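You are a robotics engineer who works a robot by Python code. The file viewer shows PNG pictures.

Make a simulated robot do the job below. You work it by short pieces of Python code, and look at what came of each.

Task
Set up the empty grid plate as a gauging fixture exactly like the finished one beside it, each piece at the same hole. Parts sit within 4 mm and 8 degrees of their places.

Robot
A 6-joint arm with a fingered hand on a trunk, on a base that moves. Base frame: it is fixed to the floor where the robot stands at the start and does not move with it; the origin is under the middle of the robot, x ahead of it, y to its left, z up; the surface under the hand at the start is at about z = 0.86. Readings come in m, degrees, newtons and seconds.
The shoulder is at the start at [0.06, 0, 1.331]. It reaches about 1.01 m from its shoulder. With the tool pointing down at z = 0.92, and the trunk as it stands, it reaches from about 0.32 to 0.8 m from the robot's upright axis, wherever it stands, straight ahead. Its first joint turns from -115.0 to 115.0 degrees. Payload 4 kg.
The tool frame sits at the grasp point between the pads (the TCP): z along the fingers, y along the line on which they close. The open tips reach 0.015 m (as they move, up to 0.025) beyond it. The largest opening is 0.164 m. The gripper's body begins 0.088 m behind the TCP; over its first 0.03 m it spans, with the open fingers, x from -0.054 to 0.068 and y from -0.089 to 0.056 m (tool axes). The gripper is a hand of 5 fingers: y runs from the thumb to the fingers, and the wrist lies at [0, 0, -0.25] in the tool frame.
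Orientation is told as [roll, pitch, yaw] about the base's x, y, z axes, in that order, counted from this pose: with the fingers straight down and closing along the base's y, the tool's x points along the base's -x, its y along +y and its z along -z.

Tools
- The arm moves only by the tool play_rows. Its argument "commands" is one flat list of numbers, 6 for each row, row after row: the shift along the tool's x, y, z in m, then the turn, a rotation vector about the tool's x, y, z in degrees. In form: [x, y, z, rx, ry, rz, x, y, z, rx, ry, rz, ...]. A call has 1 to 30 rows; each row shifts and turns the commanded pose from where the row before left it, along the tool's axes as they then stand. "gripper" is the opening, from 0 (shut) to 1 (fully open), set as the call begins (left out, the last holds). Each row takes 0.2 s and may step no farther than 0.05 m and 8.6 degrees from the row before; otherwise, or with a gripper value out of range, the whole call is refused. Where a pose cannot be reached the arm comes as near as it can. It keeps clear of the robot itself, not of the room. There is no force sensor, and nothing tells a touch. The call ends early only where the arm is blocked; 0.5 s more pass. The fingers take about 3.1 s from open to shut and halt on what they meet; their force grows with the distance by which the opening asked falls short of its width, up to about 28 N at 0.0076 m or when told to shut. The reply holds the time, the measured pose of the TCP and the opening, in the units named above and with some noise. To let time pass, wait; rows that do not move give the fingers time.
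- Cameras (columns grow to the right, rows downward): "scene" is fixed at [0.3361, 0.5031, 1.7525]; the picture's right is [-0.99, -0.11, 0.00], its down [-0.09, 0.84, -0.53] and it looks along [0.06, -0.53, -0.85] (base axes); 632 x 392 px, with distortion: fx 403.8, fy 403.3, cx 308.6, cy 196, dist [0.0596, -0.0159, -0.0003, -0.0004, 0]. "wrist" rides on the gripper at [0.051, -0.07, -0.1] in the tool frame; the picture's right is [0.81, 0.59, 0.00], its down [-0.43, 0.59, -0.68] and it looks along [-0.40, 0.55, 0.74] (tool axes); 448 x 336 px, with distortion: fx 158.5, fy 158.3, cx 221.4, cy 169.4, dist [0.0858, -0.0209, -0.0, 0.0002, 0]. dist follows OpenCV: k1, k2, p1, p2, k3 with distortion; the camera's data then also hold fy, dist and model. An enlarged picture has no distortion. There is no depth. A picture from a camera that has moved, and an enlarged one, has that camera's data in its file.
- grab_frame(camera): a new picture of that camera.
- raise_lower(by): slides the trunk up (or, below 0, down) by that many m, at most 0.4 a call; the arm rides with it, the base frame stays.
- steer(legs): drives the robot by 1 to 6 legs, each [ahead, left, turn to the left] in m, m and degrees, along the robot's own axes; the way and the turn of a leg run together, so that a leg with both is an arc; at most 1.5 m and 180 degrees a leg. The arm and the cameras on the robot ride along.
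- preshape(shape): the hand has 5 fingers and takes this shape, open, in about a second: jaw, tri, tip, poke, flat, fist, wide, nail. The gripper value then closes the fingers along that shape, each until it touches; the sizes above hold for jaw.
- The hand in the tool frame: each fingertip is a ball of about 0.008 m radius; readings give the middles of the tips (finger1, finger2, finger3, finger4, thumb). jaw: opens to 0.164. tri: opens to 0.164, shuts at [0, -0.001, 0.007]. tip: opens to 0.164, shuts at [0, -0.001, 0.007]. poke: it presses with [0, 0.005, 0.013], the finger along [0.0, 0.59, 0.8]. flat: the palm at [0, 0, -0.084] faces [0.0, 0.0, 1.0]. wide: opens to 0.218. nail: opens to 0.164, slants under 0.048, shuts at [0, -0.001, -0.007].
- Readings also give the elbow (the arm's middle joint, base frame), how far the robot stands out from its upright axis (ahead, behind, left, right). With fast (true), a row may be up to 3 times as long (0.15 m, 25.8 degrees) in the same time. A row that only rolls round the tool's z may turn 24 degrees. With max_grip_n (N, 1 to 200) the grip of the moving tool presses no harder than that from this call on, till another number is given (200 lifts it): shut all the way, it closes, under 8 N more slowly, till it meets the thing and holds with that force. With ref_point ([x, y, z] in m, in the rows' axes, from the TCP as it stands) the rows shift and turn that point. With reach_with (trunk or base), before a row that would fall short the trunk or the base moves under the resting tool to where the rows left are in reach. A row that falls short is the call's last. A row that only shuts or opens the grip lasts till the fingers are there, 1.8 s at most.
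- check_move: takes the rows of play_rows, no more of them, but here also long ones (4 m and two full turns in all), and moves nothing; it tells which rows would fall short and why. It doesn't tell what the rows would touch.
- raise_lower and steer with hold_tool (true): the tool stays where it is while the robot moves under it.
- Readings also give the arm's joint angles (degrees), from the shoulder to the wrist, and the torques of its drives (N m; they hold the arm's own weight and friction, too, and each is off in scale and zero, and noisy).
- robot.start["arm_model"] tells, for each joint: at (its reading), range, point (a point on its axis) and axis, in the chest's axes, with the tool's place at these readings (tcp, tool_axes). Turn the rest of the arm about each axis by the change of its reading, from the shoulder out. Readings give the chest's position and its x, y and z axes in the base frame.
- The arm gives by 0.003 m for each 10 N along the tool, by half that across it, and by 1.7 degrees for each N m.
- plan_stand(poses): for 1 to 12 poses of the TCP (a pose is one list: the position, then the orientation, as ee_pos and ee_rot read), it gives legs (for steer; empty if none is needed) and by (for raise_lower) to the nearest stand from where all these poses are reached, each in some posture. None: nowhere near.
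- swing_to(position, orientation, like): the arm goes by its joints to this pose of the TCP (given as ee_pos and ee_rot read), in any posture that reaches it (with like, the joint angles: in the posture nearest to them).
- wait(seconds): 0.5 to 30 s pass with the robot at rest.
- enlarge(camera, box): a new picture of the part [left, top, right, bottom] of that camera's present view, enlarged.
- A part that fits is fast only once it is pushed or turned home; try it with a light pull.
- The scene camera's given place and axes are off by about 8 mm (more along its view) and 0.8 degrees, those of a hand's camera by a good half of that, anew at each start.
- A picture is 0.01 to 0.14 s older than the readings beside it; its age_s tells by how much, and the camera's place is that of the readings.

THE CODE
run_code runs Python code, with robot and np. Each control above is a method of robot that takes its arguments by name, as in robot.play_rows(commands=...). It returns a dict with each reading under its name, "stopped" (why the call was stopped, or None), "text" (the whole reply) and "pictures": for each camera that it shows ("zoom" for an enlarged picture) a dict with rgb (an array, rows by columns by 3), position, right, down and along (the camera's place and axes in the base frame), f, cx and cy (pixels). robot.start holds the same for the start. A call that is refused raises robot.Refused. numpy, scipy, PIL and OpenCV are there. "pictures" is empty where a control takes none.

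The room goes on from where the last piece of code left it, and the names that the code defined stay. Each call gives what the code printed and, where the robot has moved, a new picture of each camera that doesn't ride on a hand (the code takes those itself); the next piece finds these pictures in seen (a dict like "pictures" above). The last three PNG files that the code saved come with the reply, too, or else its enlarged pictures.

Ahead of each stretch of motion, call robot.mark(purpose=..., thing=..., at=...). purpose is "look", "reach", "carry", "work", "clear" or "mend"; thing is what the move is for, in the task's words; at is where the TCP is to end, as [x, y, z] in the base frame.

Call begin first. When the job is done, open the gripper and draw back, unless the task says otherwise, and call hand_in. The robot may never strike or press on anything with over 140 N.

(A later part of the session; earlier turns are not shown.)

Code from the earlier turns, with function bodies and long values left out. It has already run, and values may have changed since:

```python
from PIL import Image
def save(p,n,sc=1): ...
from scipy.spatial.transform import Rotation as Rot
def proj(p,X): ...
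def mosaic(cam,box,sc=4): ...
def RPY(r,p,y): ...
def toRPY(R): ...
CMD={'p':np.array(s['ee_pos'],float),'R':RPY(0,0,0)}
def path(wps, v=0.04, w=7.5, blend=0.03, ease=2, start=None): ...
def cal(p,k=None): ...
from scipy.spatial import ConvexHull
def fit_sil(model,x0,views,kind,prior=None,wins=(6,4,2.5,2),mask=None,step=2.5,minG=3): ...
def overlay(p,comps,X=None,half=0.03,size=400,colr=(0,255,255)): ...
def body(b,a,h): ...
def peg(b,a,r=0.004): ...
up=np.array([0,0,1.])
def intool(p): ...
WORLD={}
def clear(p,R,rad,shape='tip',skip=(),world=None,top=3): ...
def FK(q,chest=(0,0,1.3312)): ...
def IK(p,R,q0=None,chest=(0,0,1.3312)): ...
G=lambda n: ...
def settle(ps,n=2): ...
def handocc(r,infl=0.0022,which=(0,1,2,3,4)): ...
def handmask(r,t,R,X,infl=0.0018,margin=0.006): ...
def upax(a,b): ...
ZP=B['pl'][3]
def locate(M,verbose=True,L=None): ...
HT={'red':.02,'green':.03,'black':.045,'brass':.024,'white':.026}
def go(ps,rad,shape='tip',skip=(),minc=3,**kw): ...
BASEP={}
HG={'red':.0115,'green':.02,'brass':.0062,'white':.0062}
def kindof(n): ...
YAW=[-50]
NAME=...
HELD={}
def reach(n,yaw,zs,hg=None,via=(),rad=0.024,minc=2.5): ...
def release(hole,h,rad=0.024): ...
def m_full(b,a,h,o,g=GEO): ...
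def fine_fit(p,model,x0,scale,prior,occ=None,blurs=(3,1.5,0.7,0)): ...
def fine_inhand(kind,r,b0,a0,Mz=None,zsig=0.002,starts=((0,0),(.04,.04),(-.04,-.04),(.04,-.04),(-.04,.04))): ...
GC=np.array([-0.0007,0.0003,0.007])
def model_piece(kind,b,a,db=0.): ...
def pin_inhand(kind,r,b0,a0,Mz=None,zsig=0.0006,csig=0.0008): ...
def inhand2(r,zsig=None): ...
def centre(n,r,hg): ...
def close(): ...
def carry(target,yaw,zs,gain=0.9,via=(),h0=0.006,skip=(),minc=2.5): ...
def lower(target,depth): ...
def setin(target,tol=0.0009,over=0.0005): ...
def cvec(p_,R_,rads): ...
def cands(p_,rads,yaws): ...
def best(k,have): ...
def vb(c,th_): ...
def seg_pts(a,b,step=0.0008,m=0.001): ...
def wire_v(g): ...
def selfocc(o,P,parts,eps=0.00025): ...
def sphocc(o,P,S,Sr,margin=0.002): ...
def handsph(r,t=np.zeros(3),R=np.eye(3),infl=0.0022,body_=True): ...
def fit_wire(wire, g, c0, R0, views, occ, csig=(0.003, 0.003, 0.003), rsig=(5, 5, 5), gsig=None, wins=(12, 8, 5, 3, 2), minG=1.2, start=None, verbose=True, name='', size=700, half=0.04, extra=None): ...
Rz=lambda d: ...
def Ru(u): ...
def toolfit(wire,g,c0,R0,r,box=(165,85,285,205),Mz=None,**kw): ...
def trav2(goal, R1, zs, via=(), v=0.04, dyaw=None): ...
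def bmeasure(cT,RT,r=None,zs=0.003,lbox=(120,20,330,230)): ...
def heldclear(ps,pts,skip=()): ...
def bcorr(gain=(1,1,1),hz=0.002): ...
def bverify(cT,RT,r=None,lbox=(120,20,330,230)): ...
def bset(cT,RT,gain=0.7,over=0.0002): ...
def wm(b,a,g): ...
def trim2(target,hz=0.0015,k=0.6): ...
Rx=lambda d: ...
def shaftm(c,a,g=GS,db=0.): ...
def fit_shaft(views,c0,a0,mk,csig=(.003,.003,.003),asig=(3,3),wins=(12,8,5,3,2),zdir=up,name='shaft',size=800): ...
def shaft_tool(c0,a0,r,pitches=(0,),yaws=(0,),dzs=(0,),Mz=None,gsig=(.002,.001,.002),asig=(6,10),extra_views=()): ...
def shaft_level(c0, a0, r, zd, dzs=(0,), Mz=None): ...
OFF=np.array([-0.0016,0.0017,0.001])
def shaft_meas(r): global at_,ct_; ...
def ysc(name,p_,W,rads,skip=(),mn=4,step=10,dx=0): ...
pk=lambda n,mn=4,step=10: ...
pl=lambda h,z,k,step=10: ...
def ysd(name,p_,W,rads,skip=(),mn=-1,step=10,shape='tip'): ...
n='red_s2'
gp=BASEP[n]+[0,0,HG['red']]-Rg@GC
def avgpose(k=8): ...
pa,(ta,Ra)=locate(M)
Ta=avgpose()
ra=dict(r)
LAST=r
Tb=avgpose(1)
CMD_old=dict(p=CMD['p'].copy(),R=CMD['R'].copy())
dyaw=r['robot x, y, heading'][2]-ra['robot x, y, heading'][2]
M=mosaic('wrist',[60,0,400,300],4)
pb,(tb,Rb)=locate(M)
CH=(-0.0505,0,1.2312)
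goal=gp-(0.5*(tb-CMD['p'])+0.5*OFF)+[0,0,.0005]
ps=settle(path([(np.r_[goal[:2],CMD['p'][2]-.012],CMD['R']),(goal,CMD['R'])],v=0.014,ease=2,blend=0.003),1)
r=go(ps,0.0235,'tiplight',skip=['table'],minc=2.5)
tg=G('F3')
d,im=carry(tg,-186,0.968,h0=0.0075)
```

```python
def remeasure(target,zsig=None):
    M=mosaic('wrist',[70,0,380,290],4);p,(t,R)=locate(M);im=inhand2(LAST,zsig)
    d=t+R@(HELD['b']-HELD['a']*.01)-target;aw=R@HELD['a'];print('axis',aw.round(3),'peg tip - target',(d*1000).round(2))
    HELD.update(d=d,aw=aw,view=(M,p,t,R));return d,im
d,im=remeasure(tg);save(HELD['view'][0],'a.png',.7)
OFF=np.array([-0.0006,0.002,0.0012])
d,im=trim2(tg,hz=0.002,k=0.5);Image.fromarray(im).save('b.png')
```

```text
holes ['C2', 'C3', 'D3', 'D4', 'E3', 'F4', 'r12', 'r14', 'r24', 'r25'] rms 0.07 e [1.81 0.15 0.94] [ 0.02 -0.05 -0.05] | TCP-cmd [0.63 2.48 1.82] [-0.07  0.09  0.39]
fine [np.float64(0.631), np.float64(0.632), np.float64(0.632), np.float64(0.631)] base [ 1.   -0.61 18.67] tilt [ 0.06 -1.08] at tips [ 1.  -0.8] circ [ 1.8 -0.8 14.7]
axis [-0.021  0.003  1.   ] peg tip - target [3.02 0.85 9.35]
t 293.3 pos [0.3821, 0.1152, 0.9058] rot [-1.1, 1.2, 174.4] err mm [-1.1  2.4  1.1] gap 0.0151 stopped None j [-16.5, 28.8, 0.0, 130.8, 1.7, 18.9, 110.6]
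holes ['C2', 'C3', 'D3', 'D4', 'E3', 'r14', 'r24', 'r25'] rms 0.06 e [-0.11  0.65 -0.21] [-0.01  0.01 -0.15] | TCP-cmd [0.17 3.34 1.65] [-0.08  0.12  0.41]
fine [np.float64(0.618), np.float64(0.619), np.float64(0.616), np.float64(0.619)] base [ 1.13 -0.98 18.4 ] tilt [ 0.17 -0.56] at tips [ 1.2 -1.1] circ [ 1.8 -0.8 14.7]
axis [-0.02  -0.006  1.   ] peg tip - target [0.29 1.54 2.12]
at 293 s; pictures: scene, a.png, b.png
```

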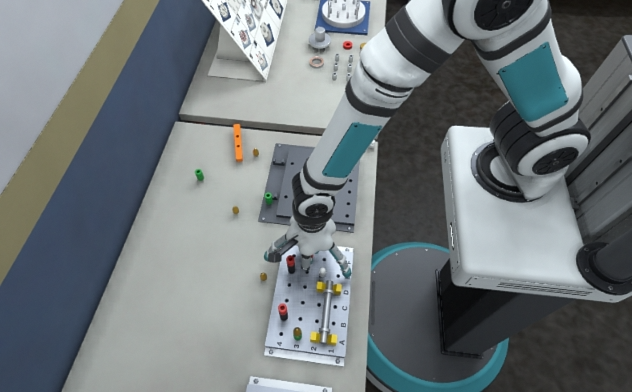

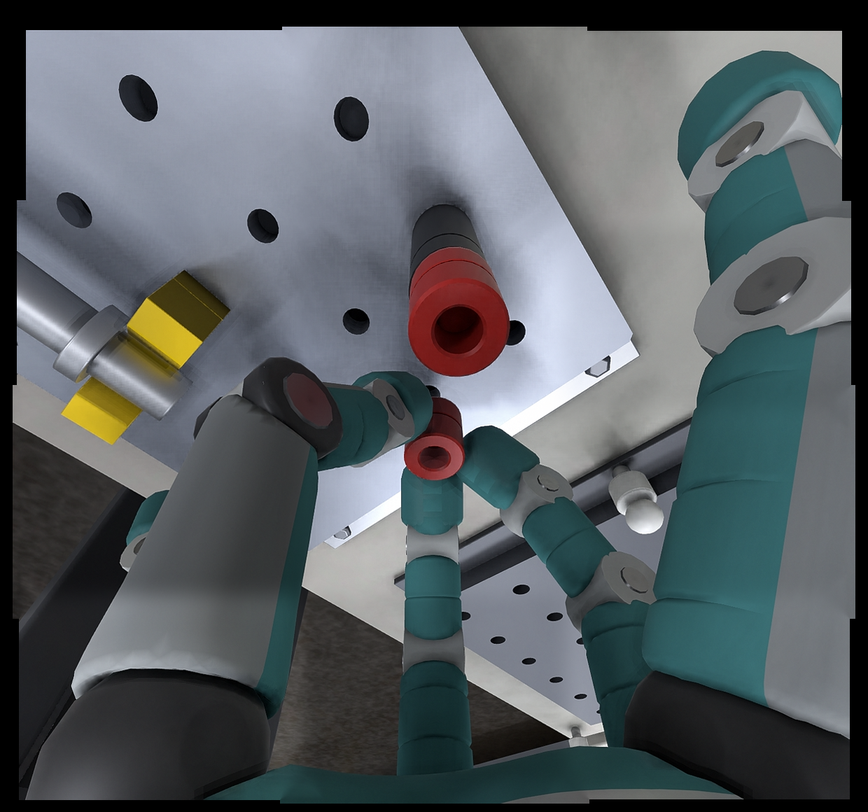

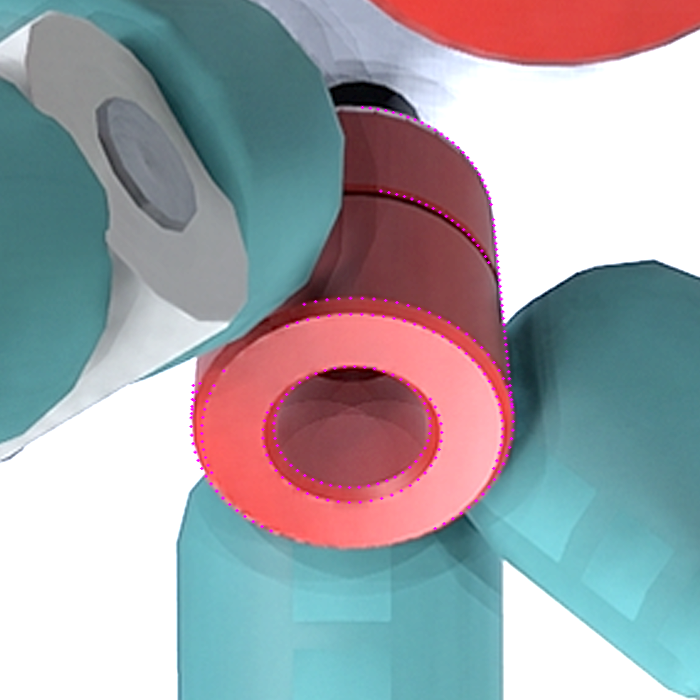

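```python
OFF=np.array([-0.0002,0.0026,0.0015])
d,im=trim2(tg,hz=0.0013,k=0.5)
ok=False
if np.hypot(*d[:2])<0.0011:
    ok,ims=setin(tg,tol=0.0011);im=ims[-1]
print(ok);Image.fromarray(im).save('b.png')
```

```text
t 293.9 pos [0.3831, 0.1129, 0.9047] rot [-1.1, 1.3, 174.5] err mm [0.  1.2 0.8] gap 0.0151 stopped None j [-16.3, 28.9, 0.0, 130.8, 1.8, 18.7, 110.3]
holes ['C2', 'C3', 'D3', 'D4', 'E3', 'r14', 'r24', 'r25'] rms 0.06 e [1.06 0.88 0.02] [-0.06 -0.01 -0.08] | TCP-cmd [0.35 3.11 1.67] [-0.06  0.11  0.39]
fine [np.float64(0.624), np.float64(0.624), np.float64(0.624), np.float64(0.624)] base [ 0.87 -0.39 18.82] tilt [ 0.36 -1.4 ] at tips [ 0.9 -0.7] circ [ 1.8 -0.8 14.7]
axis [-0.015  0.008  1.   ] peg tip - target [ 0.01 -0.56  0.88]
t 294.9 pos [0.3822, 0.1147, 0.8999] rot [-1.1, 1.3, 174.5] err mm [-0.9  2.5  1.9] gap 0.0151 stopped None j [-16.3, 29.7, 0.0, 130.7, 1.9, 17.8, 110.2]
[[0.0883, -0.0289, 0.0051], [0.0089, 0.012, 0.0063], [-0.0079, 0.0102, 0.0059], [-0.0885, -0.0289, 0.0059], [-0.0001, -0.0154, 0.0063]] [-0.94, -16.21, 0.36, -4.53, -0.01, 0.11, -0.1]
holes ['C2', 'C3', 'D3', 'D4', 'E3', 'r14', 'r24', 'r25'] rms 0.06 e [ 0.71 -0.46  0.71] [-0.07 -0.02 -0.03] | TCP-cmd [0.19 2.48 2.1 ] [-0.02  0.02  0.4 ]
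fine [np.float64(0.618), np.float64(0.618), np.float64(0.618), np.float64(0.617)] base [ 1.02 -0.7  18.74] tilt [-0.34  0.  ] at tips [ 0.9 -0.7] circ [ 1.8 -0.8 14.7]
axis [-0.031 -0.016  0.999] peg tip - target [ 0.21 -0.07 -4.48]
t 295.8 pos [0.3843, 0.1137, 0.8944] rot [-1.0, 1.2, 174.5] err mm [1.2 1.5 2.4] gap 0.0154 stopped None j [-16.3, 30.7, 0.0, 130.3, 2.0, 17.3, 110.0]
[[0.0883, -0.0289, 0.0051], [0.0089, 0.012, 0.0063], [-0.0079, 0.0102, 0.0059], [-0.0885, -0.0289, 0.0059], [-0.0001, -0.0154, 0.0063]] [-0.03, -14.99, 0.01, -4.94, -0.15, -0.16, 0.05]
holes ['C3', 'D3', 'D4', 'E3', 'F2', 'r12', 'r13', 'r14', 'r24', 'r25'] rms 0.09 e [1.16 0.65 0.05] [ 0.02  0.03 -0.06] | TCP-cmd [1.05 2.78 2.77] [-0.02  0.12  0.4 ]
fine [np.float64(0.499), np.float64(0.499), np.float64(0.499), np.float64(0.499)] base [ 0.73 -0.81 17.97] tilt [ 1.36 -1.09] at tips [ 1. -1.] circ [ 1.8 -0.8 14.7]
axis [ 0.002 -0.     1.   ] peg tip - target [ 0.41  0.19 -9.07]
True
at 296 s; pictures: scene, b.png
```

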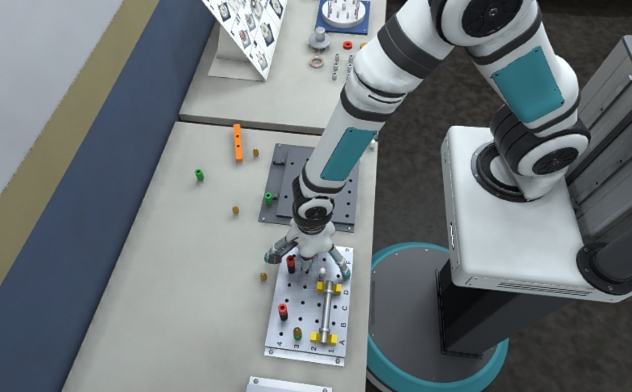

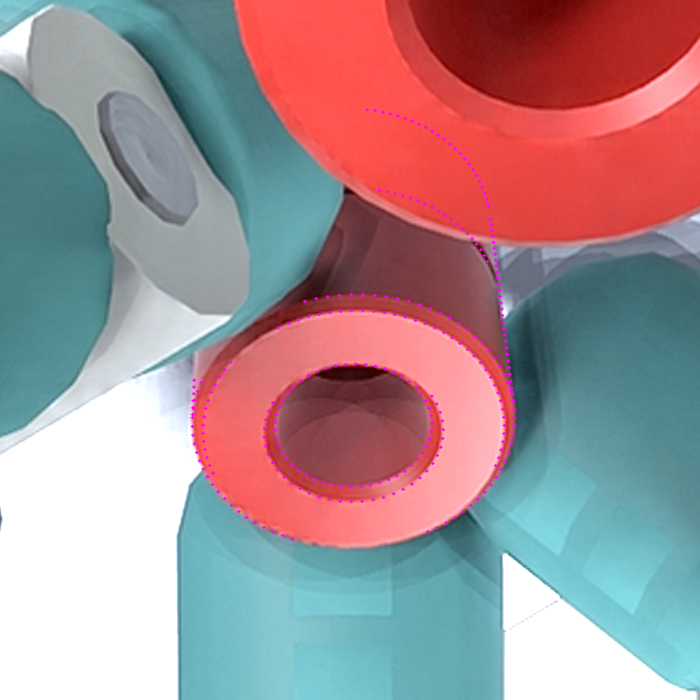

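```python
release('F3',.02,rad=0.0225)
def verify(kind,target,r=None):
    r=r or LAST;Mz=mosaic('wrist',[190,105,265,195],6);M=mosaic('wrist',[70,0,380,290],4);p,(t,R)=locate(M,verbose=False);pz=dict(Mz);pz.update({q:p[q] for q in('position','right','down','along')})
    if kind in('red','green'):
        h=HT[kind];S_,Sr_=handocc(r,which=(0,4));S_=S_@R.T+t
        for o in WORLD.values():
            if o[0]=='cyl' and o[2][2]>.9 and .02<np.linalg.norm((o[1]-target)[:2])<.12:
                k=int(o[3]/.004);S_=np.vstack([S_,o[1]+np.linspace(0,o[3]-.004,k)[:,None]*up]);Sr_=np.r_[Sr_,[o[4]+.002]*k]
        mf_=lambda x,o:m_full(x[:3],upax(x[3],x[4]),h,o);out=[]
        for dz in(0,.001,.003):
            x,sc,vis=fine_fit(pz,mf_,np.r_[target+[0,0,dz],0,0],[2e-4,2e-4,2e-4,.008,.008],lambda x:np.r_[(x[:2]-target[:2])/.0003,x[3:]/.02],(S_,Sr_));out.append((sc,x,vis))
        sc,x,vis=max(out,key=lambda o:o[0]);e=sc;nn=vis.sum()
    else:
        mk=handmask(r,t,R,target+[0,0,HT[kind]/2]);m=lambda x:model_piece(kind,x[:3],upax(x[3],x[4]),x[5])
        x,e,nn=fit_sil(m,[*target,0,0,0],[pz],'any',mask=mk,wins=(10,7,5,3,2),step=2,prior=lambda x:np.r_[(x[:3]-target)/np.array([.0003,.0003,.003]),x[3:5]/np.radians(2),x[5]/0.0001],minG=1.2)
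    print('VERIFY',kind,'base-target',((x[:3]-target)*1000).round(2),'tilt',np.degrees(x[3:5]).round(1),round(e,2),nn)
    im=overlay(pz,model_piece(kind,target,up),size=700,half=0.025);return x[:3],upax(x[3],x[4]),(np.clip(im/255.*1.3,0,1)**0.85*255).astype(np.uint8)
b,a,im=verify('red',tg);Image.fromarray(im).save('a.png')
assert abs(b[2]-tg[2])<0.0015
HG['green']=0.023;OFF=np.array([0.,0.0026,0.0017])
e,im=reach('green1',-150,0.968)
e,im=centre('green1',LAST,HG['green']);Image.fromarray(im).save('b.png')
```

```text
t 297.4 pos [0.384, 0.114, 0.8937] rot [-1.1, 1.3, 174.4] err mm [0.9 1.8 1.7] gap 0.0295 stopped None j [-16.2, 30.9, 0.0, 130.3, 1.9, 17.2, 110.1]
[[0.1116, -0.0378, -0.0111], [0.0132, 0.0179, 0.0071], [-0.013, 0.0177, 0.0077], [-0.1107, -0.0354, -0.0107], [-0.0006, -0.0224, 0.0067]]
VERIFY red base-target [0.17 0.01 0.87] tilt [0.6 0.4] 0.58 265
rows 15 min clearance (3.9, 'cradle1', 'f3', 13) joint margin 15.7
t 300.7 pos [0.5049, -0.0314, 0.9019] rot [-0.1, -0.1, -149.7] err mm [ 0.6 -0.4  0.4] gap 0.0323 stopped None j [3.9, 39.3, 0.0, 109.7, 0.1, 31.1, 55.8]
holes ['r51'] rms 0.01 e [ 1.26  0.06 -0.37] [ 0.02 -0.05  0.03] | TCP-cmd [0.4  0.59 0.19] [0.04 0.19 0.36]
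green seen at [-0.27  0.13 -0.  ] tilt [-0.04  0.02] bias 0.04 0.18 [153]
to centre [-0.66  2.15  1.51]
green seen at [-0.41 -1.75 -2.52] 0.22 [232] to centre [-0.79  0.26 -1.01] TCP-cmd [0.4 0.6 0.2]
at 301 s; pictures: scene, a.png, b.png
```

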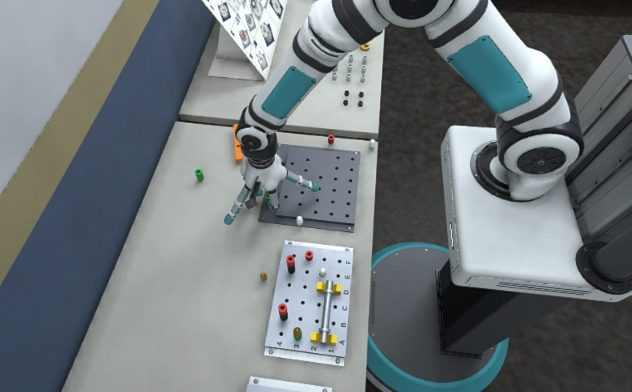

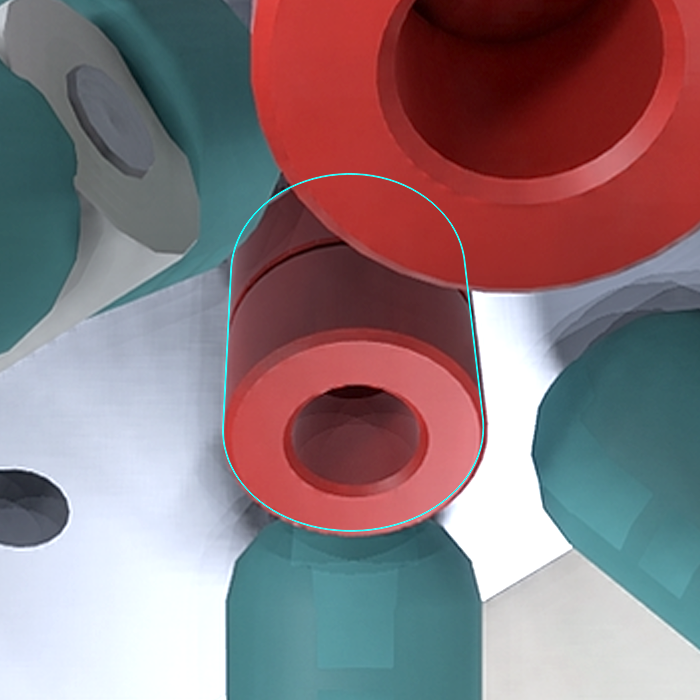

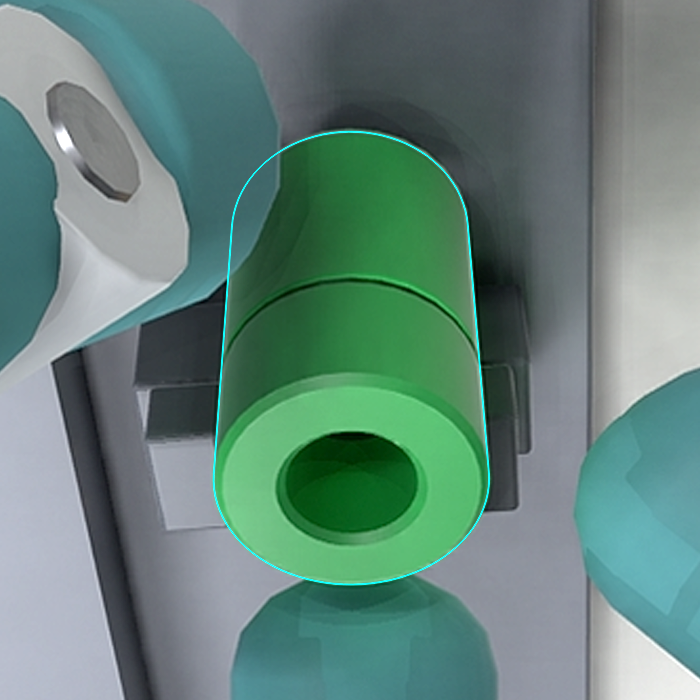

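```python
def centre(n,r,hg,zs=0.0005):
    k=kindof(n);Mz=mosaic('wrist',[190,105,265,195],6);M=mosaic('wrist',[70,0,380,290],4);p,(t,R)=locate(M);pz=dict(Mz);pz.update({q:p[q] for q in('position','right','down','along')})
    b0=BASEP[n];mk=handmask(r,t,R,b0+[0,0,HT[k]/2]);m=lambda x:model_piece(k,x[:3],up,x[3]);out=[]
    for s_ in((0,0),(.0015,0),(-.0015,0),(0,.0015),(0,-.0015)):
        try: x,e,nn=fit_sil(m,[*(b0+[*s_,0]),0],[pz],'any' if k in('brass','white','black') else k,mask=mk,wins=(14,9,5,3,2),step=2,prior=lambda x:np.r_[(x[:2]-b0[:2])/.003,np.full(100,(x[2]-b0[2])/zs/10*3),x[3]/0.0001],minG=1.2);out.append((sum(nn)/(1+2*e),x,e,nn))
        except Exception as ex: pass
    _,x,e_,nn=max(out,key=lambda o:o[0]);b=x[:3];e=b+up*hg-(t+R@GC)
    print(k,'seen at',((b-b0)*1000).round(2),'bias',round(x[3]*1000,2),round(e_,2),nn,'to centre',(e*1000).round(2),'TCP-cmd',((t-CMD['p'])*1000).round(1))
    HELD.update(n=n,k=k,hg=hg,e=e,b=R.T@(b-t),a=R.T@up);im=overlay(pz,m(x),size=700,half=0.025);return e,(np.clip(im/255.*1.3,0,1)**0.85*255).astype(np.uint8)
e,im=centre('green1',LAST,HG['green']);Image.fromarray(im).save('b.png')
b_,a_,im=fine_inhand('green',LAST,HELD['b'],HELD['a'],zsig=0.002);print(HELD['b']*1000)
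S=cal(mosaic('scene',[275,235,345,300],6))
Image.fromarray(overlay(S,model_piece('red',G('F3'),up)+model_piece('white',G('E2'),up)+[body(G('E4'),up,.065)],size=900,half=.06)).save('a.png')
```

```text
holes ['r23', 'r34', 'r35', 'r40', 'r50', 'r51'] rms 0.08 e [1.78 0.73 0.37] [-0.02 -0.05 -0.06] | TCP-cmd [0.78 1.19 0.99] [-0.    0.19  0.27]
green seen at [ 0.09  0.08 -0.03] bias 0.12 0.02 [234] to centre [-0.67  1.49  0.67] TCP-cmd [0.8 1.2 1. ]
fine [np.float64(0.602), np.float64(0.602), np.float64(0.602), np.float64(0.602)] base [ 0.33 -2.28 27.84] tilt [-0.42  0.08] at tips [ 0.2 -2.2] circ [ 0.2 -0.3 23.7]
[-0.4605 -1.2921 29.3294]
at 301 s; pictures: b.png, a.png
```

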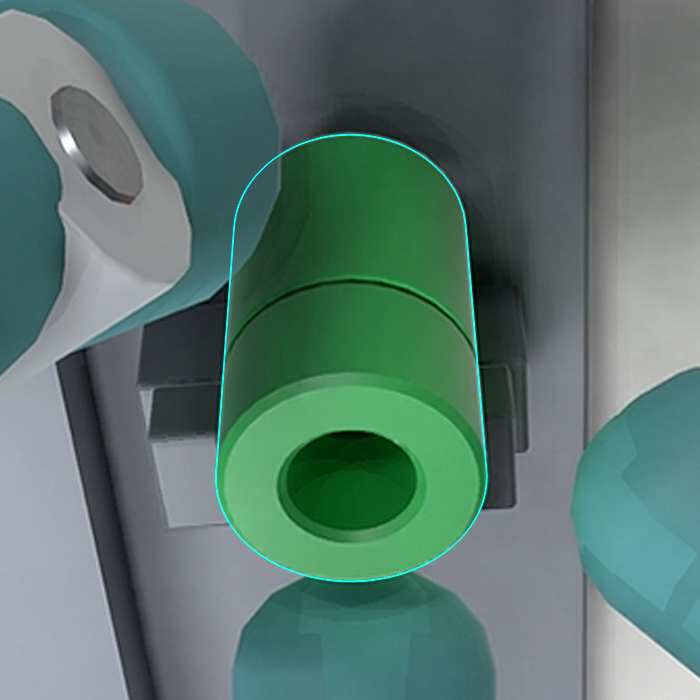

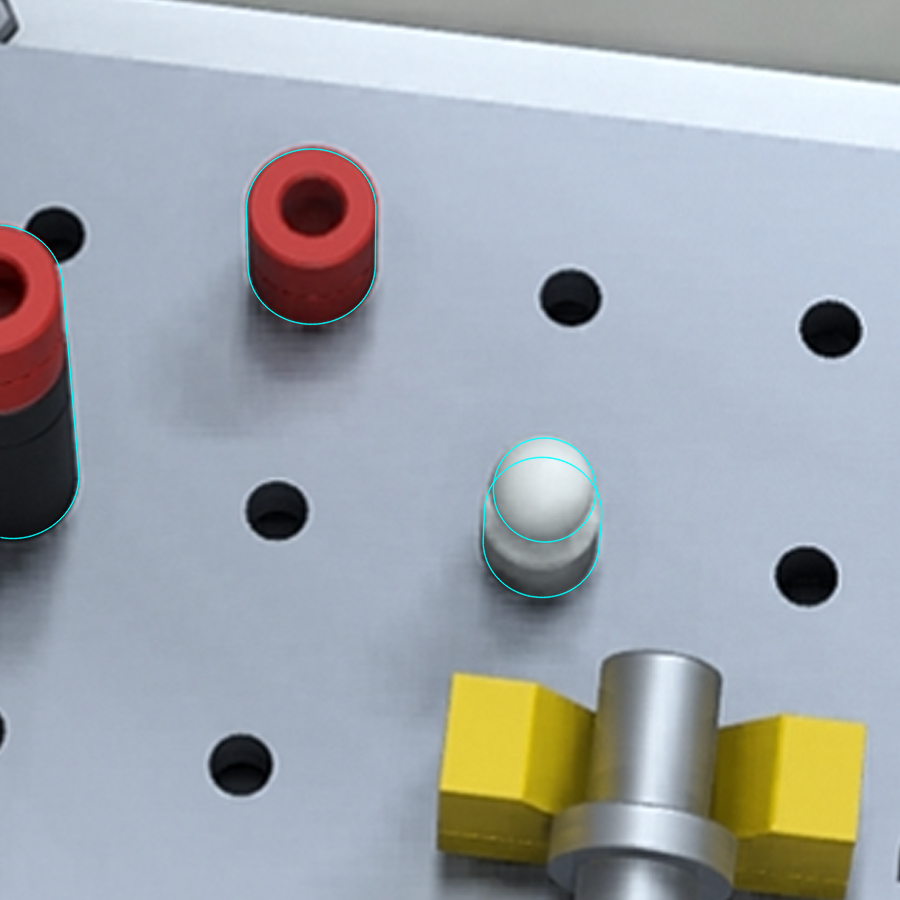

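```python
def inhand2(r,zsig=None):
    k=HELD['k']
    if k in('brass','white'): b,a,im=pin_inhand(k,r,HELD['b'],HELD['a'],zsig=zsig or 0.0006)
    else:
        ray_=HELD['b']-intool({'rgb':0,'f':1})['position'];ray_/=ray_[2]
        b,a,im=fine_inhand(k,r,HELD['b']-ray_*0.0012,HELD['a'],zsig=zsig or 0.001);b=b+ray_*0.0012
    HELD.update(b=b,a=a);return im
im=close();Image.fromarray(im).save('a.png')
assert np.degrees(np.arccos(-HELD['a'][2]))<7
tg=G('F3')+[0,0,.02];d,im=carry(tg,-165,0.985,h0=0.0075);Image.fromarray(im).save('b.png')
```

```text
t 302.0 pos [0.5036, -0.0287, 0.9041] rot [-0.1, -0.1, -149.7] err mm [0.1 0.5 1.9] gap 0.0144 stopped None j [3.6, 39.1, 0.0, 110.0, 0.1, 31.1, 56.2]
[[0.1085, -0.0351, -0.0077], [0.0089, 0.0125, 0.0063], [-0.0078, 0.0102, 0.006], [-0.1094, -0.0354, -0.0075], [-0.0003, -0.0153, 0.0058]]
fine [np.float64(0.613), np.float64(0.611), np.float64(0.612), np.float64(0.613)] base [ 0.16 -0.56 28.48] tilt [ 0.12 -0.87] at tips [ 0.2 -0.9] circ [ 2.2 -0.7 14.8]
rows 14 min clearance (12.4, 'cradle1', 'f3', 0) joint margin 16.9
t 305.0 pos [0.3857, 0.1134, 0.9435] rot [-0.9, 0.1, -164.8] err mm [0.7 0.7 2.7] gap 0.0153 stopped None j [-16.0, 23.5, 0.0, 130.3, 1.9, 26.1, 89.2]
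[[0.0892, -0.029, 0.0044], [0.0089, 0.0125, 0.0063], [-0.0093, 0.012, 0.0068], [-0.0892, -0.0294, 0.0047], [-0.0003, -0.0153, 0.0058]]
holes ['C2', 'D3', 'D4', 'E1', 'E3', 'F2', 'r14', 'r15', 'r34', 'r35', 'r51'] rms 0.11 e [1.29 1.43 0.54] [-0.08  0.02  0.09] | TCP-cmd [0.81 1.99 2.72] [0.  0.  0.2]
fine [np.float64(0.684), np.float64(0.683), np.float64(0.685), np.float64(0.685)] base [ 0.07  0.35 28.35] tilt [ 0.44 -1.71] at tips [ 0.2 -0.3] circ [ 0.1 -0.  15.3]
axis [0.001 0.017 1.   ] peg tip - target [ 0.93 -1.68  8.65]
at 305 s; pictures: scene, a.png, b.png
```

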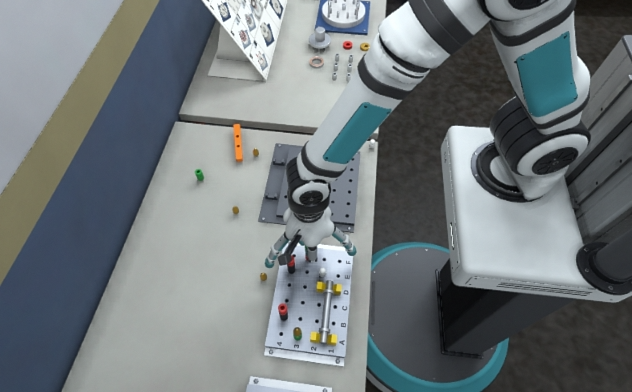

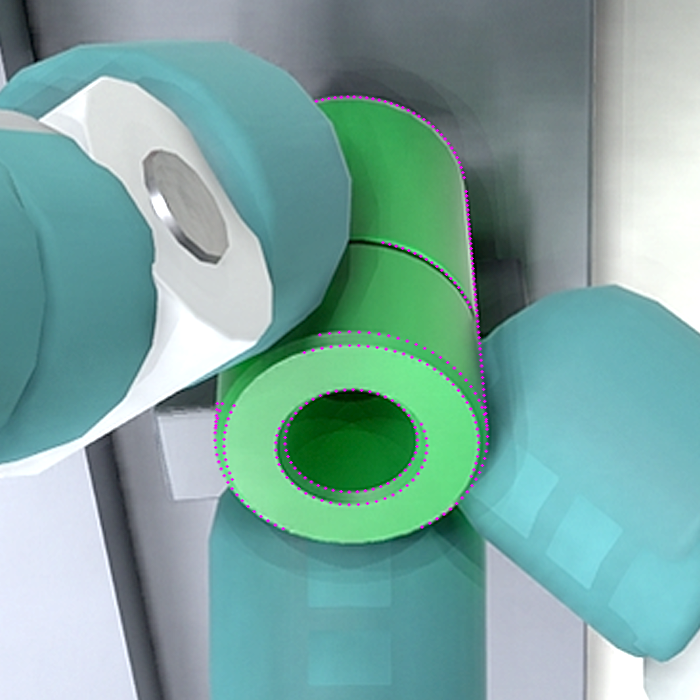

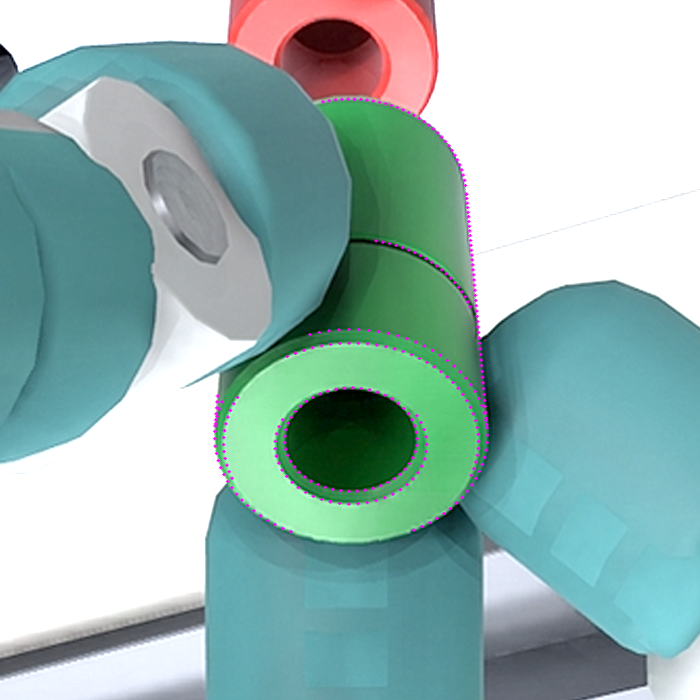

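```python
def place_fine(tg,over=0.0005,tol=0.0011,k=0.5):
    for i in range(2):
        d=HELD['d']
        if np.hypot(*d[:2])>tol or d[2]>0.0045 or np.degrees(np.arccos(HELD['aw'][2]))>2.8: d,im=trim2(tg,hz=0.0022 if i==0 else 0.0013,k=k)
        else: break
    d=HELD['d']
    if np.hypot(*d[:2])>0.00135: print('NOT ALIGNED');return False,im
    robot.mark(purpose='work',thing=NAME[HELD['k']],at=[float(v) for v in CMD['p']-[0,0,d[2]+.01]])
    HELD['d']=d*[.7,.7,1]
    d,im=lower(tg,0.005)
    if d[2]>-0.003 or np.hypot(*d[:2])>0.0016: print('NOT IN');return False,im
    d,im=lower(tg,0.01+over);return bool(d[2]<-0.0078),im
OFF=np.array([0.0003,0.0023,0.002])
ok,im=place_fine(tg);print(ok);Image.fromarray(im).save('b.png')
```

```text
t 305.9 pos [0.3852, 0.1164, 0.9363] rot [-0.9, 0.1, -164.8] err mm [0.9 2.2 2. ] gap 0.0152 stopped None j [-16.4, 24.6, 0.0, 130.1, 2.0, 25.0, 89.4]
holes ['C2', 'D3', 'D4', 'E1', 'E3', 'r14', 'r15', 'r33', 'r34', 'r35'] rms 0.09 e [-0.05  0.49  0.25] [-0.1   0.03 -0.03] | TCP-cmd [1.13 2.93 2.04] [ 0.01 -0.03  0.21]
fine [np.float64(0.68), np.float64(0.68), np.float64(0.681), np.float64(0.68)] base [ 0.34  0.01 28.04] tilt [ 0.39 -1.31] at tips [ 0.5 -0.5] circ [ 0.1 -0.  15.3]
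axis [0.002 0.01  1.   ] peg tip - target [0.76 1.26 1.83]
t 306.6 pos [0.383, 0.1143, 0.935] rot [-0.9, 0.1, -164.8] err mm [-0.9  1.   1.2] gap 0.0152 stopped None j [-16.2, 24.5, 0.0, 130.4, 2.0, 24.9, 89.3]
holes ['C2', 'D3', 'D4', 'E1', 'E3', 'r15', 'r34', 'r35'] rms 0.04 e [ 0.63 -0.59  0.99] [-0.03  0.03 -0.02] | TCP-cmd [0.1  2.3  2.59] [ 0.02 -0.06  0.2 ]
fine [np.float64(0.68), np.float64(0.68), np.float64(0.68), np.float64(0.68)] base [ 0.34 -0.   28.06] tilt [ 0.38 -1.28] at tips [ 0.5 -0.5] circ [ 0.1 -0.  15.3]
axis [0.001 0.009 1.   ] peg tip - target [-0.6  -0.29  1.83]
t 307.9 pos [0.3839, 0.1158, 0.9277] rot [-0.9, 0.1, -164.8] err mm [-0.5  2.3  0.7] gap 0.0148 stopped None j [-16.3, 25.8, 0.0, 130.2, 2.1, 23.8, 89.3]
[[0.0892, -0.029, 0.0044], [0.0086, 0.0133, 0.0067], [-0.0082, 0.0129, 0.0069], [-0.0892, -0.0294, 0.0047], [-0.0004, -0.0133, 0.0055]] [-0.28, -15.13, 0.3, -5.89, 0.01, -0.03, -0.03]
holes ['C2', 'D3', 'D4', 'E1', 'E3', 'r15', 'r23', 'r32', 'r33', 'r34', 'r35'] rms 0.1 e [1.02 0.57 0.45] [-0.06  0.03 -0.03] | TCP-cmd [-0.37  2.93  1.41] [-0.   -0.04  0.2 ]
fine [np.float64(0.679), np.float64(0.679), np.float64(0.68), np.float64(0.68)] base [ 0.53 -0.07 28.29] tilt [0.08 0.61] at tips [0.6 0.2] circ [ 0.5  1.2 14.6]
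axis [ 0.005 -0.024  1.   ] peg tip - target [-0.53  0.98 -6.4 ]
t 308.7 pos [0.3827, 0.1152, 0.9245] rot [-0.9, 0.2, -164.8] err mm [-1.7  1.7  1.6] gap 0.0141 stopped None j [-16.4, 26.4, 0.0, 130.0, 2.1, 23.4, 89.4]
[[0.0892, -0.029, 0.0044], [0.0086, 0.0133, 0.0067], [-0.0088, 0.0132, 0.0068], [-0.0892, -0.0294, 0.0047], [-0.0004, -0.0133, 0.0055]] [-1.05, -15.75, 0.11, -6.22, -0.04, 0.16, -0.02]
holes ['C2', 'D3', 'D4', 'E1', 'E3', 'r15', 'r21', 'r23', 'r32', 'r33', 'r34', 'r35'] rms 0.09 e [1.43 0.51 0.08] [-0.05  0.1  -0.02] | TCP-cmd [-0.1   3.45  2.03] [-0.01 -0.07  0.2 ]
fine [np.float64(0.641), np.float64(0.641), np.float64(0.641), np.float64(0.642)] base [-0.1   0.78 28.39] tilt [ 0.61 -0.56] at tips [0.1 0.6] circ [-0.   1.4 14.7]
axis [ 0.008 -0.001  1.   ] peg tip - target [-0.65  0.29 -9.99]
True
at 309 s; pictures: scene, b.png
```

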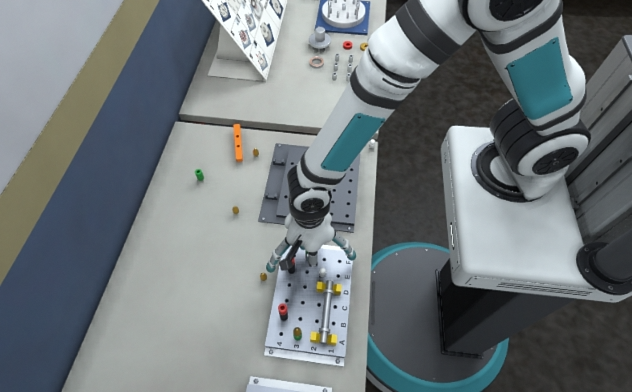

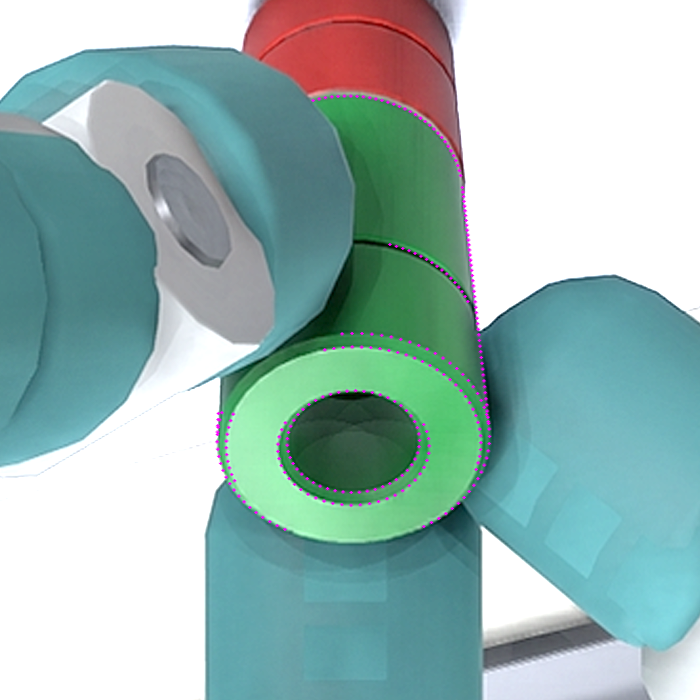

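```python
release('F3',.05,rad=0.0225)
b,a,im=verify('green',tg);Image.fromarray(im).save('a.png')
for y in(-80,-76,-73,-70,-66,66,70,74):
    Rg=RPY(0,0,y);gp=BASEP['white2']+[0,0,.009]-Rg@GC
    print(y,clear(gp,Rg,.0215,'tiplight',skip=['white2','table','rflange'],top=2),clear(gp,Rg,.014,'tip',skip=['white2','table','rflange'],top=3))
```

```text
t 310.6 pos [0.3826, 0.1153, 0.9243] rot [-0.9, 0.1, -164.8] err mm [-1.8  1.8  1.4] gap 0.0286 stopped None j [-16.4, 26.4, 0.0, 130.0, 2.1, 23.4, 89.3]
[[0.111, -0.0365, -0.0099], [0.0132, 0.0179, 0.0069], [-0.013, 0.0185, 0.0073], [-0.1119, -0.0372, -0.0099], [0.0003, -0.0219, 0.0059]]
VERIFY green base-target [-0.39  0.79  0.76] tilt [-0.   0.4] 0.65 361
-80 [(-5.5, 'F3', 'f1'), (0.9, 'rack', 'f3')] [(-5.5, 'F3', 'f1'), (0.8, 'plate', 'f1'), (1.9, 'rack', 'f4')]
-76 [(1.0, 'F3', 'f1'), (1.5, 'rack', 'f3')] [(0.8, 'plate', 'f1'), (1.0, 'F3', 'f1'), (1.9, 'rack', 'f4')]
-73 [(2.0, 'rack', 'th'), (5.8, 'F3', 'f1')] [(0.8, 'plate', 'f1'), (1.9, 'rack', 'f4'), (5.8, 'F3', 'f1')]
-70 [(1.4, 'rack', 'th'), (5.8, 'plate', 'f1')] [(0.8, 'plate', 'f1'), (1.9, 'rack', 'f4'), (10.5, 'F3', 'f1')]
-66 [(0.7, 'rack', 'th'), (5.8, 'plate', 'f1')] [(0.9, 'plate', 'f1'), (1.9, 'rack', 'f4'), (10.8, 'pflange', 'f1')]
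66 [(0.6, 'rack', 'th'), (27.2, 'pflange', 'f3')] [(1.9, 'rack', 'f1'), (31.2, 'plate', 'f4'), (32.1, 'pflange', 'f3')]
70 [(1.2, 'rack', 'th'), (28.1, 'pflange', 'f3')] [(1.9, 'rack', 'f1'), (26.4, 'plate', 'f4'), (30.2, 'pflange', 'f4')]
74 [(0.8, 'rack', 'f2'), (29.0, 'pflange', 'f3')] [(1.9, 'rack', 'f1'), (21.3, 'plate', 'f4'), (25.7, 'pflange', 'f4')]
at 311 s; pictures: scene, a.png
```

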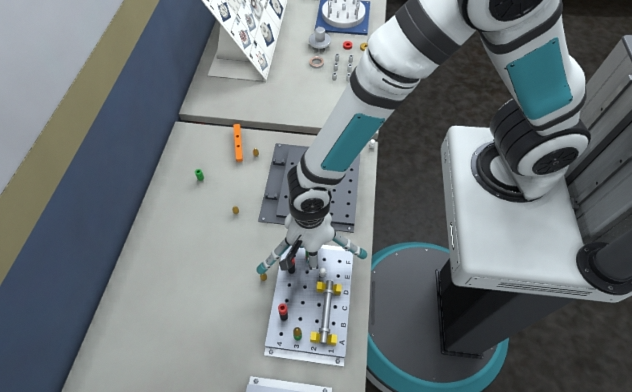

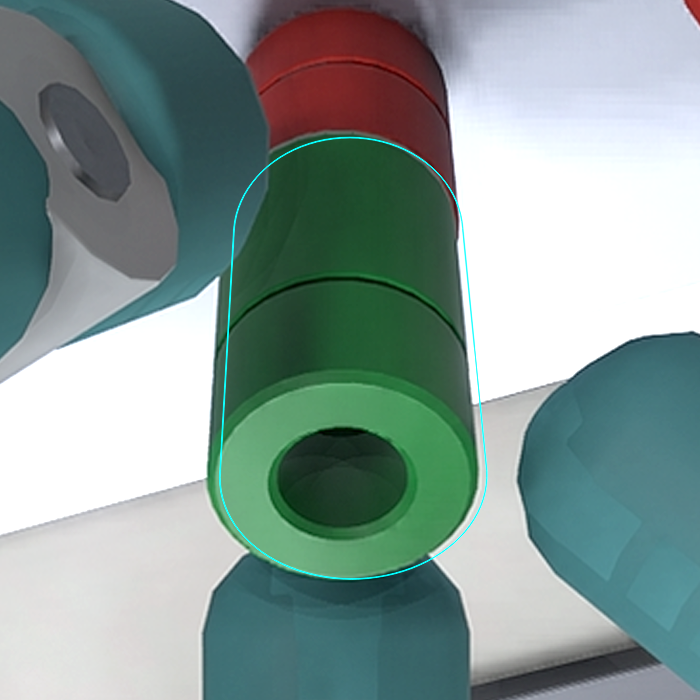

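```python
sockF3=np.r_[G('F3')[:2]+[-.0005,.0005],ZP+.05]
HG['white']=0.009;OFF=np.array([0.0,0.002,0.0015])
e,im=reach('white2',-71,0.972,hg=0.012,rad=0.0225)
e,im=centre('white2',LAST,HG['white']);Image.fromarray(im).save('b.png')
```

```text
rows 20 min clearance (4.1, 'rack', 'th', 18) joint margin 16.8
t 314.8 pos [0.4168, 0.0218, 0.8923] rot [-0.2, -0.2, -70.9] err mm [-1.2 -0.4  1.6] gap 0.0286 stopped None j [-3.0, 33.1, 0.0, 125.7, -0.6, 21.2, -15.5]
holes ['r51'] rms 0.01 e [0.74 0.61 0.24] [ 0.02 -0.04  0.05] | TCP-cmd [-0.49  0.55  0.48] [-0.27  0.18  0.21]
white seen at [-0.12 -0.29  0.02] tilt [0.1  0.01] bias 0.1 0.01 [78, 62]
to centre [0.42 1.2  1.04]
holes ['r24', 'r25', 'r33', 'r41', 'r51'] rms 0.07 e [-0.    1.31  0.65] [-0.02 -0.12 -0.01] | TCP-cmd [-1.13  1.11  1.02] [-0.31  0.11  0.15]
white seen at [-0.32  0.2   0.08] bias 0.15 0.05 [121, 95] to centre [ 0.82  1.12 -2.44] TCP-cmd [-1.1  1.1  1. ]
at 315 s; pictures: scene, b.png
```

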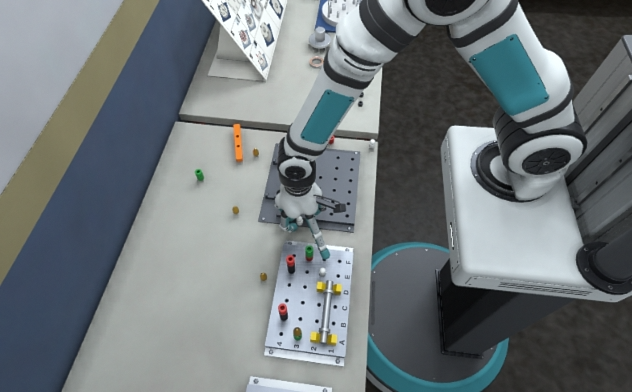

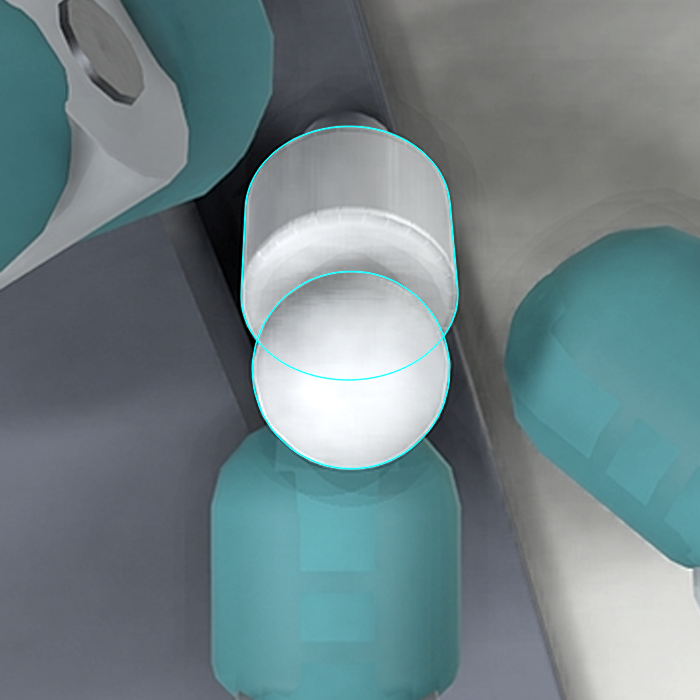

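```python
GW=[.00796,.01185,.0194,.00693]
im=close();Image.fromarray(im).save('a.png');print(LAST['joint torques'])
```

```text
t 315.5 pos [0.4178, 0.024, 0.8891] rot [-0.3, -0.2, -70.9] err mm [-1.2  0.4  0.8] gap 0.0286 stopped None j [-3.3, 33.6, 0.0, 125.5, -0.6, 21.1, -15.1]
t 317.3 pos [0.4178, 0.024, 0.8891] rot [-0.2, -0.2, -70.9] err mm [-1.2  0.4  0.8] gap 0.0106 stopped None j [-3.3, 33.6, 0.0, 125.5, -0.6, 21.0, -15.2]
[[0.0995, -0.0321, -0.0001], [0.0072, 0.0112, 0.0068], [-0.0087, 0.0119, 0.0065], [-0.0985, -0.0319, 0.0009], [0.0003, -0.0141, 0.007]]
pin tips [[-1.5, -0.1, 25.9], [-1.5, -0.1, 25.9], [-1.5, -0.1, 25.9]] base [-1.71  0.04 15.92] tilt [-0.93  0.61] at tips [-1.9  0.1] circ [-1.3 -0.1 14.1] 0.24 [71, 98]
[-0.78, -17.63, 0.4, -5.44, -0.02, 0.07, 0.02]
at 317 s; pictures: scene, a.png
```

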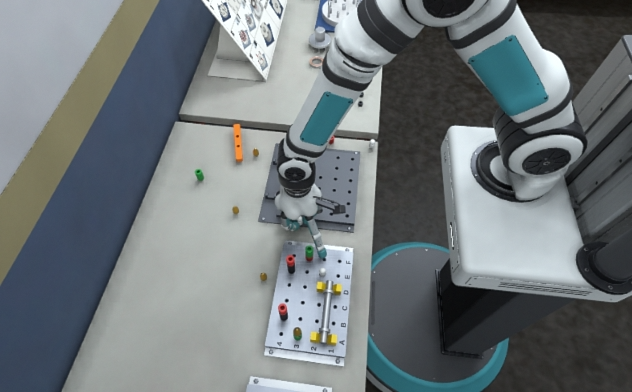

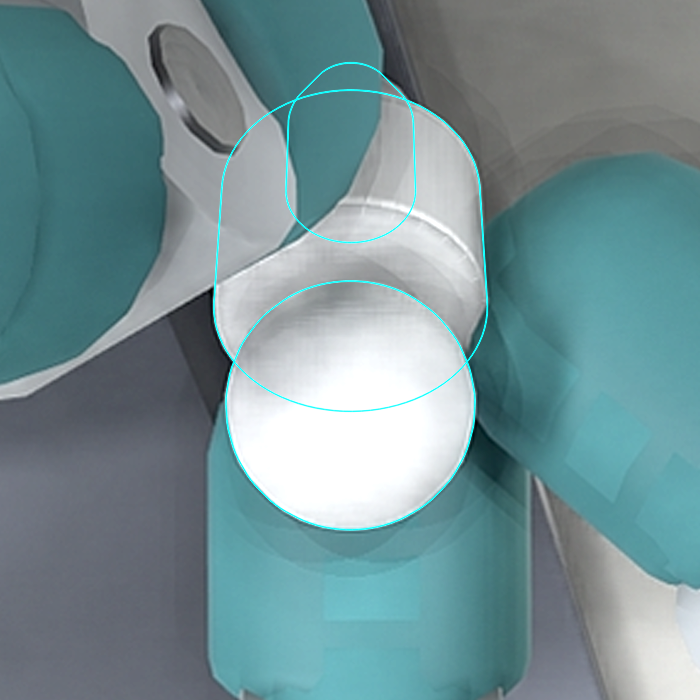

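```python
S=cal(mosaic('scene',[280,230,340,285],6))
x,e_,nn=fit_sil(lambda x:[body(np.r_[x,ZP+.02],up,.03)],G('F3')[:2],[S],'green',wins=(6,4,2),step=2);print('green by scene',(x-G('F3')[:2])*1000,e_,nn)
tg=sockF3.copy();OFF=np.array([0.0003,0.0023,0.002])
d,im=carry(tg,-140,0.982,h0=0.0075);Image.fromarray(im).save('b.png')
def see_socket(kind,base):
    M,p,t,R=HELD['view'];Mz=mosaic('wrist',[190,90,265,195],6);pz=dict(Mz);pz.update({q:p[q] for q in('position','right','down','along')})
    hm=handmask(LAST,t,R,base+[0,0,HT[kind]]);comps=[c_@R.T+t for c_ in model_piece(HELD['k'],HELD['b'],HELD['a'],0.0008)+[peg(HELD['b'],HELD['a'],.0048)]]
    def mk(q,E):
        ok=hm(q,E)
        for c_ in comps: eq=ConvexHull(proj(q,c_)).equations;ok&=(E@eq[:,:2].T+eq[:,2]).max(1)>0
        return ok
    m=lambda x:[body(base+[x[0],x[1],0],up,HT[kind])]
    x,e,nn=fit_sil(m,[0,0],[pz],kind,mask=mk,wins=(12,8,5,3),step=2,minG=1.5);print('socket off',(x*1000).round(2),round(e,2),nn)
    return x,overlay(pz,m(x),size=700,half=.03)
x,im=see_socket('green',G('F3')+[0,0,.02]);Image.fromarray(im).save('a.png')
```

```text
green by scene [-0.7114  0.5317] 0.23865074451715884 [100]
rows 16 min clearance (7.1, 'F3', 'f1', 0) joint margin 17.5
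t 320.9 pos [0.3857, 0.1161, 0.958] rot [0.5, -1.0, -139.7] err mm [0.5 1.  1.3] gap 0.011 stopped None j [-17.4, 21.8, 0.0, 129.5, -1.6, 29.3, 68.7]
[[0.0905, -0.0297, 0.0052], [0.0083, 0.0098, 0.0066], [-0.0086, 0.0103, 0.0076], [-0.0951, -0.0316, 0.0026], [0.0003, -0.0141, 0.007]]
holes ['D3', 'D4', 'E1', 'E3', 'F1', 'F2', 'F4', 'r23', 'r24', 'r25', 'r43', 'r51'] rms 0.07 e [0.36 0.75 1.42] [-0.06 -0.07  0.01] | TCP-cmd [0.73 2.9  1.26] [-0.    0.11  0.23]
pin tips [[-1.2, -0.1, 25.7], [-1.2, -0.0, 25.8], [-1.2, -0.0, 25.8]] base [-1.51  0.01 15.73] tilt [-1.81  0.41] at tips [-1.8  0.1] circ [-0.5 -0.6 13.6] 0.22 [60, 98]
axis [-0.013 -0.009  1.   ] peg tip - target [0.66 0.82 6.95]
socket off [-0.63  0.7 ] 0.24 [146]
at 321 s; pictures: scene, b.png, a.png
```

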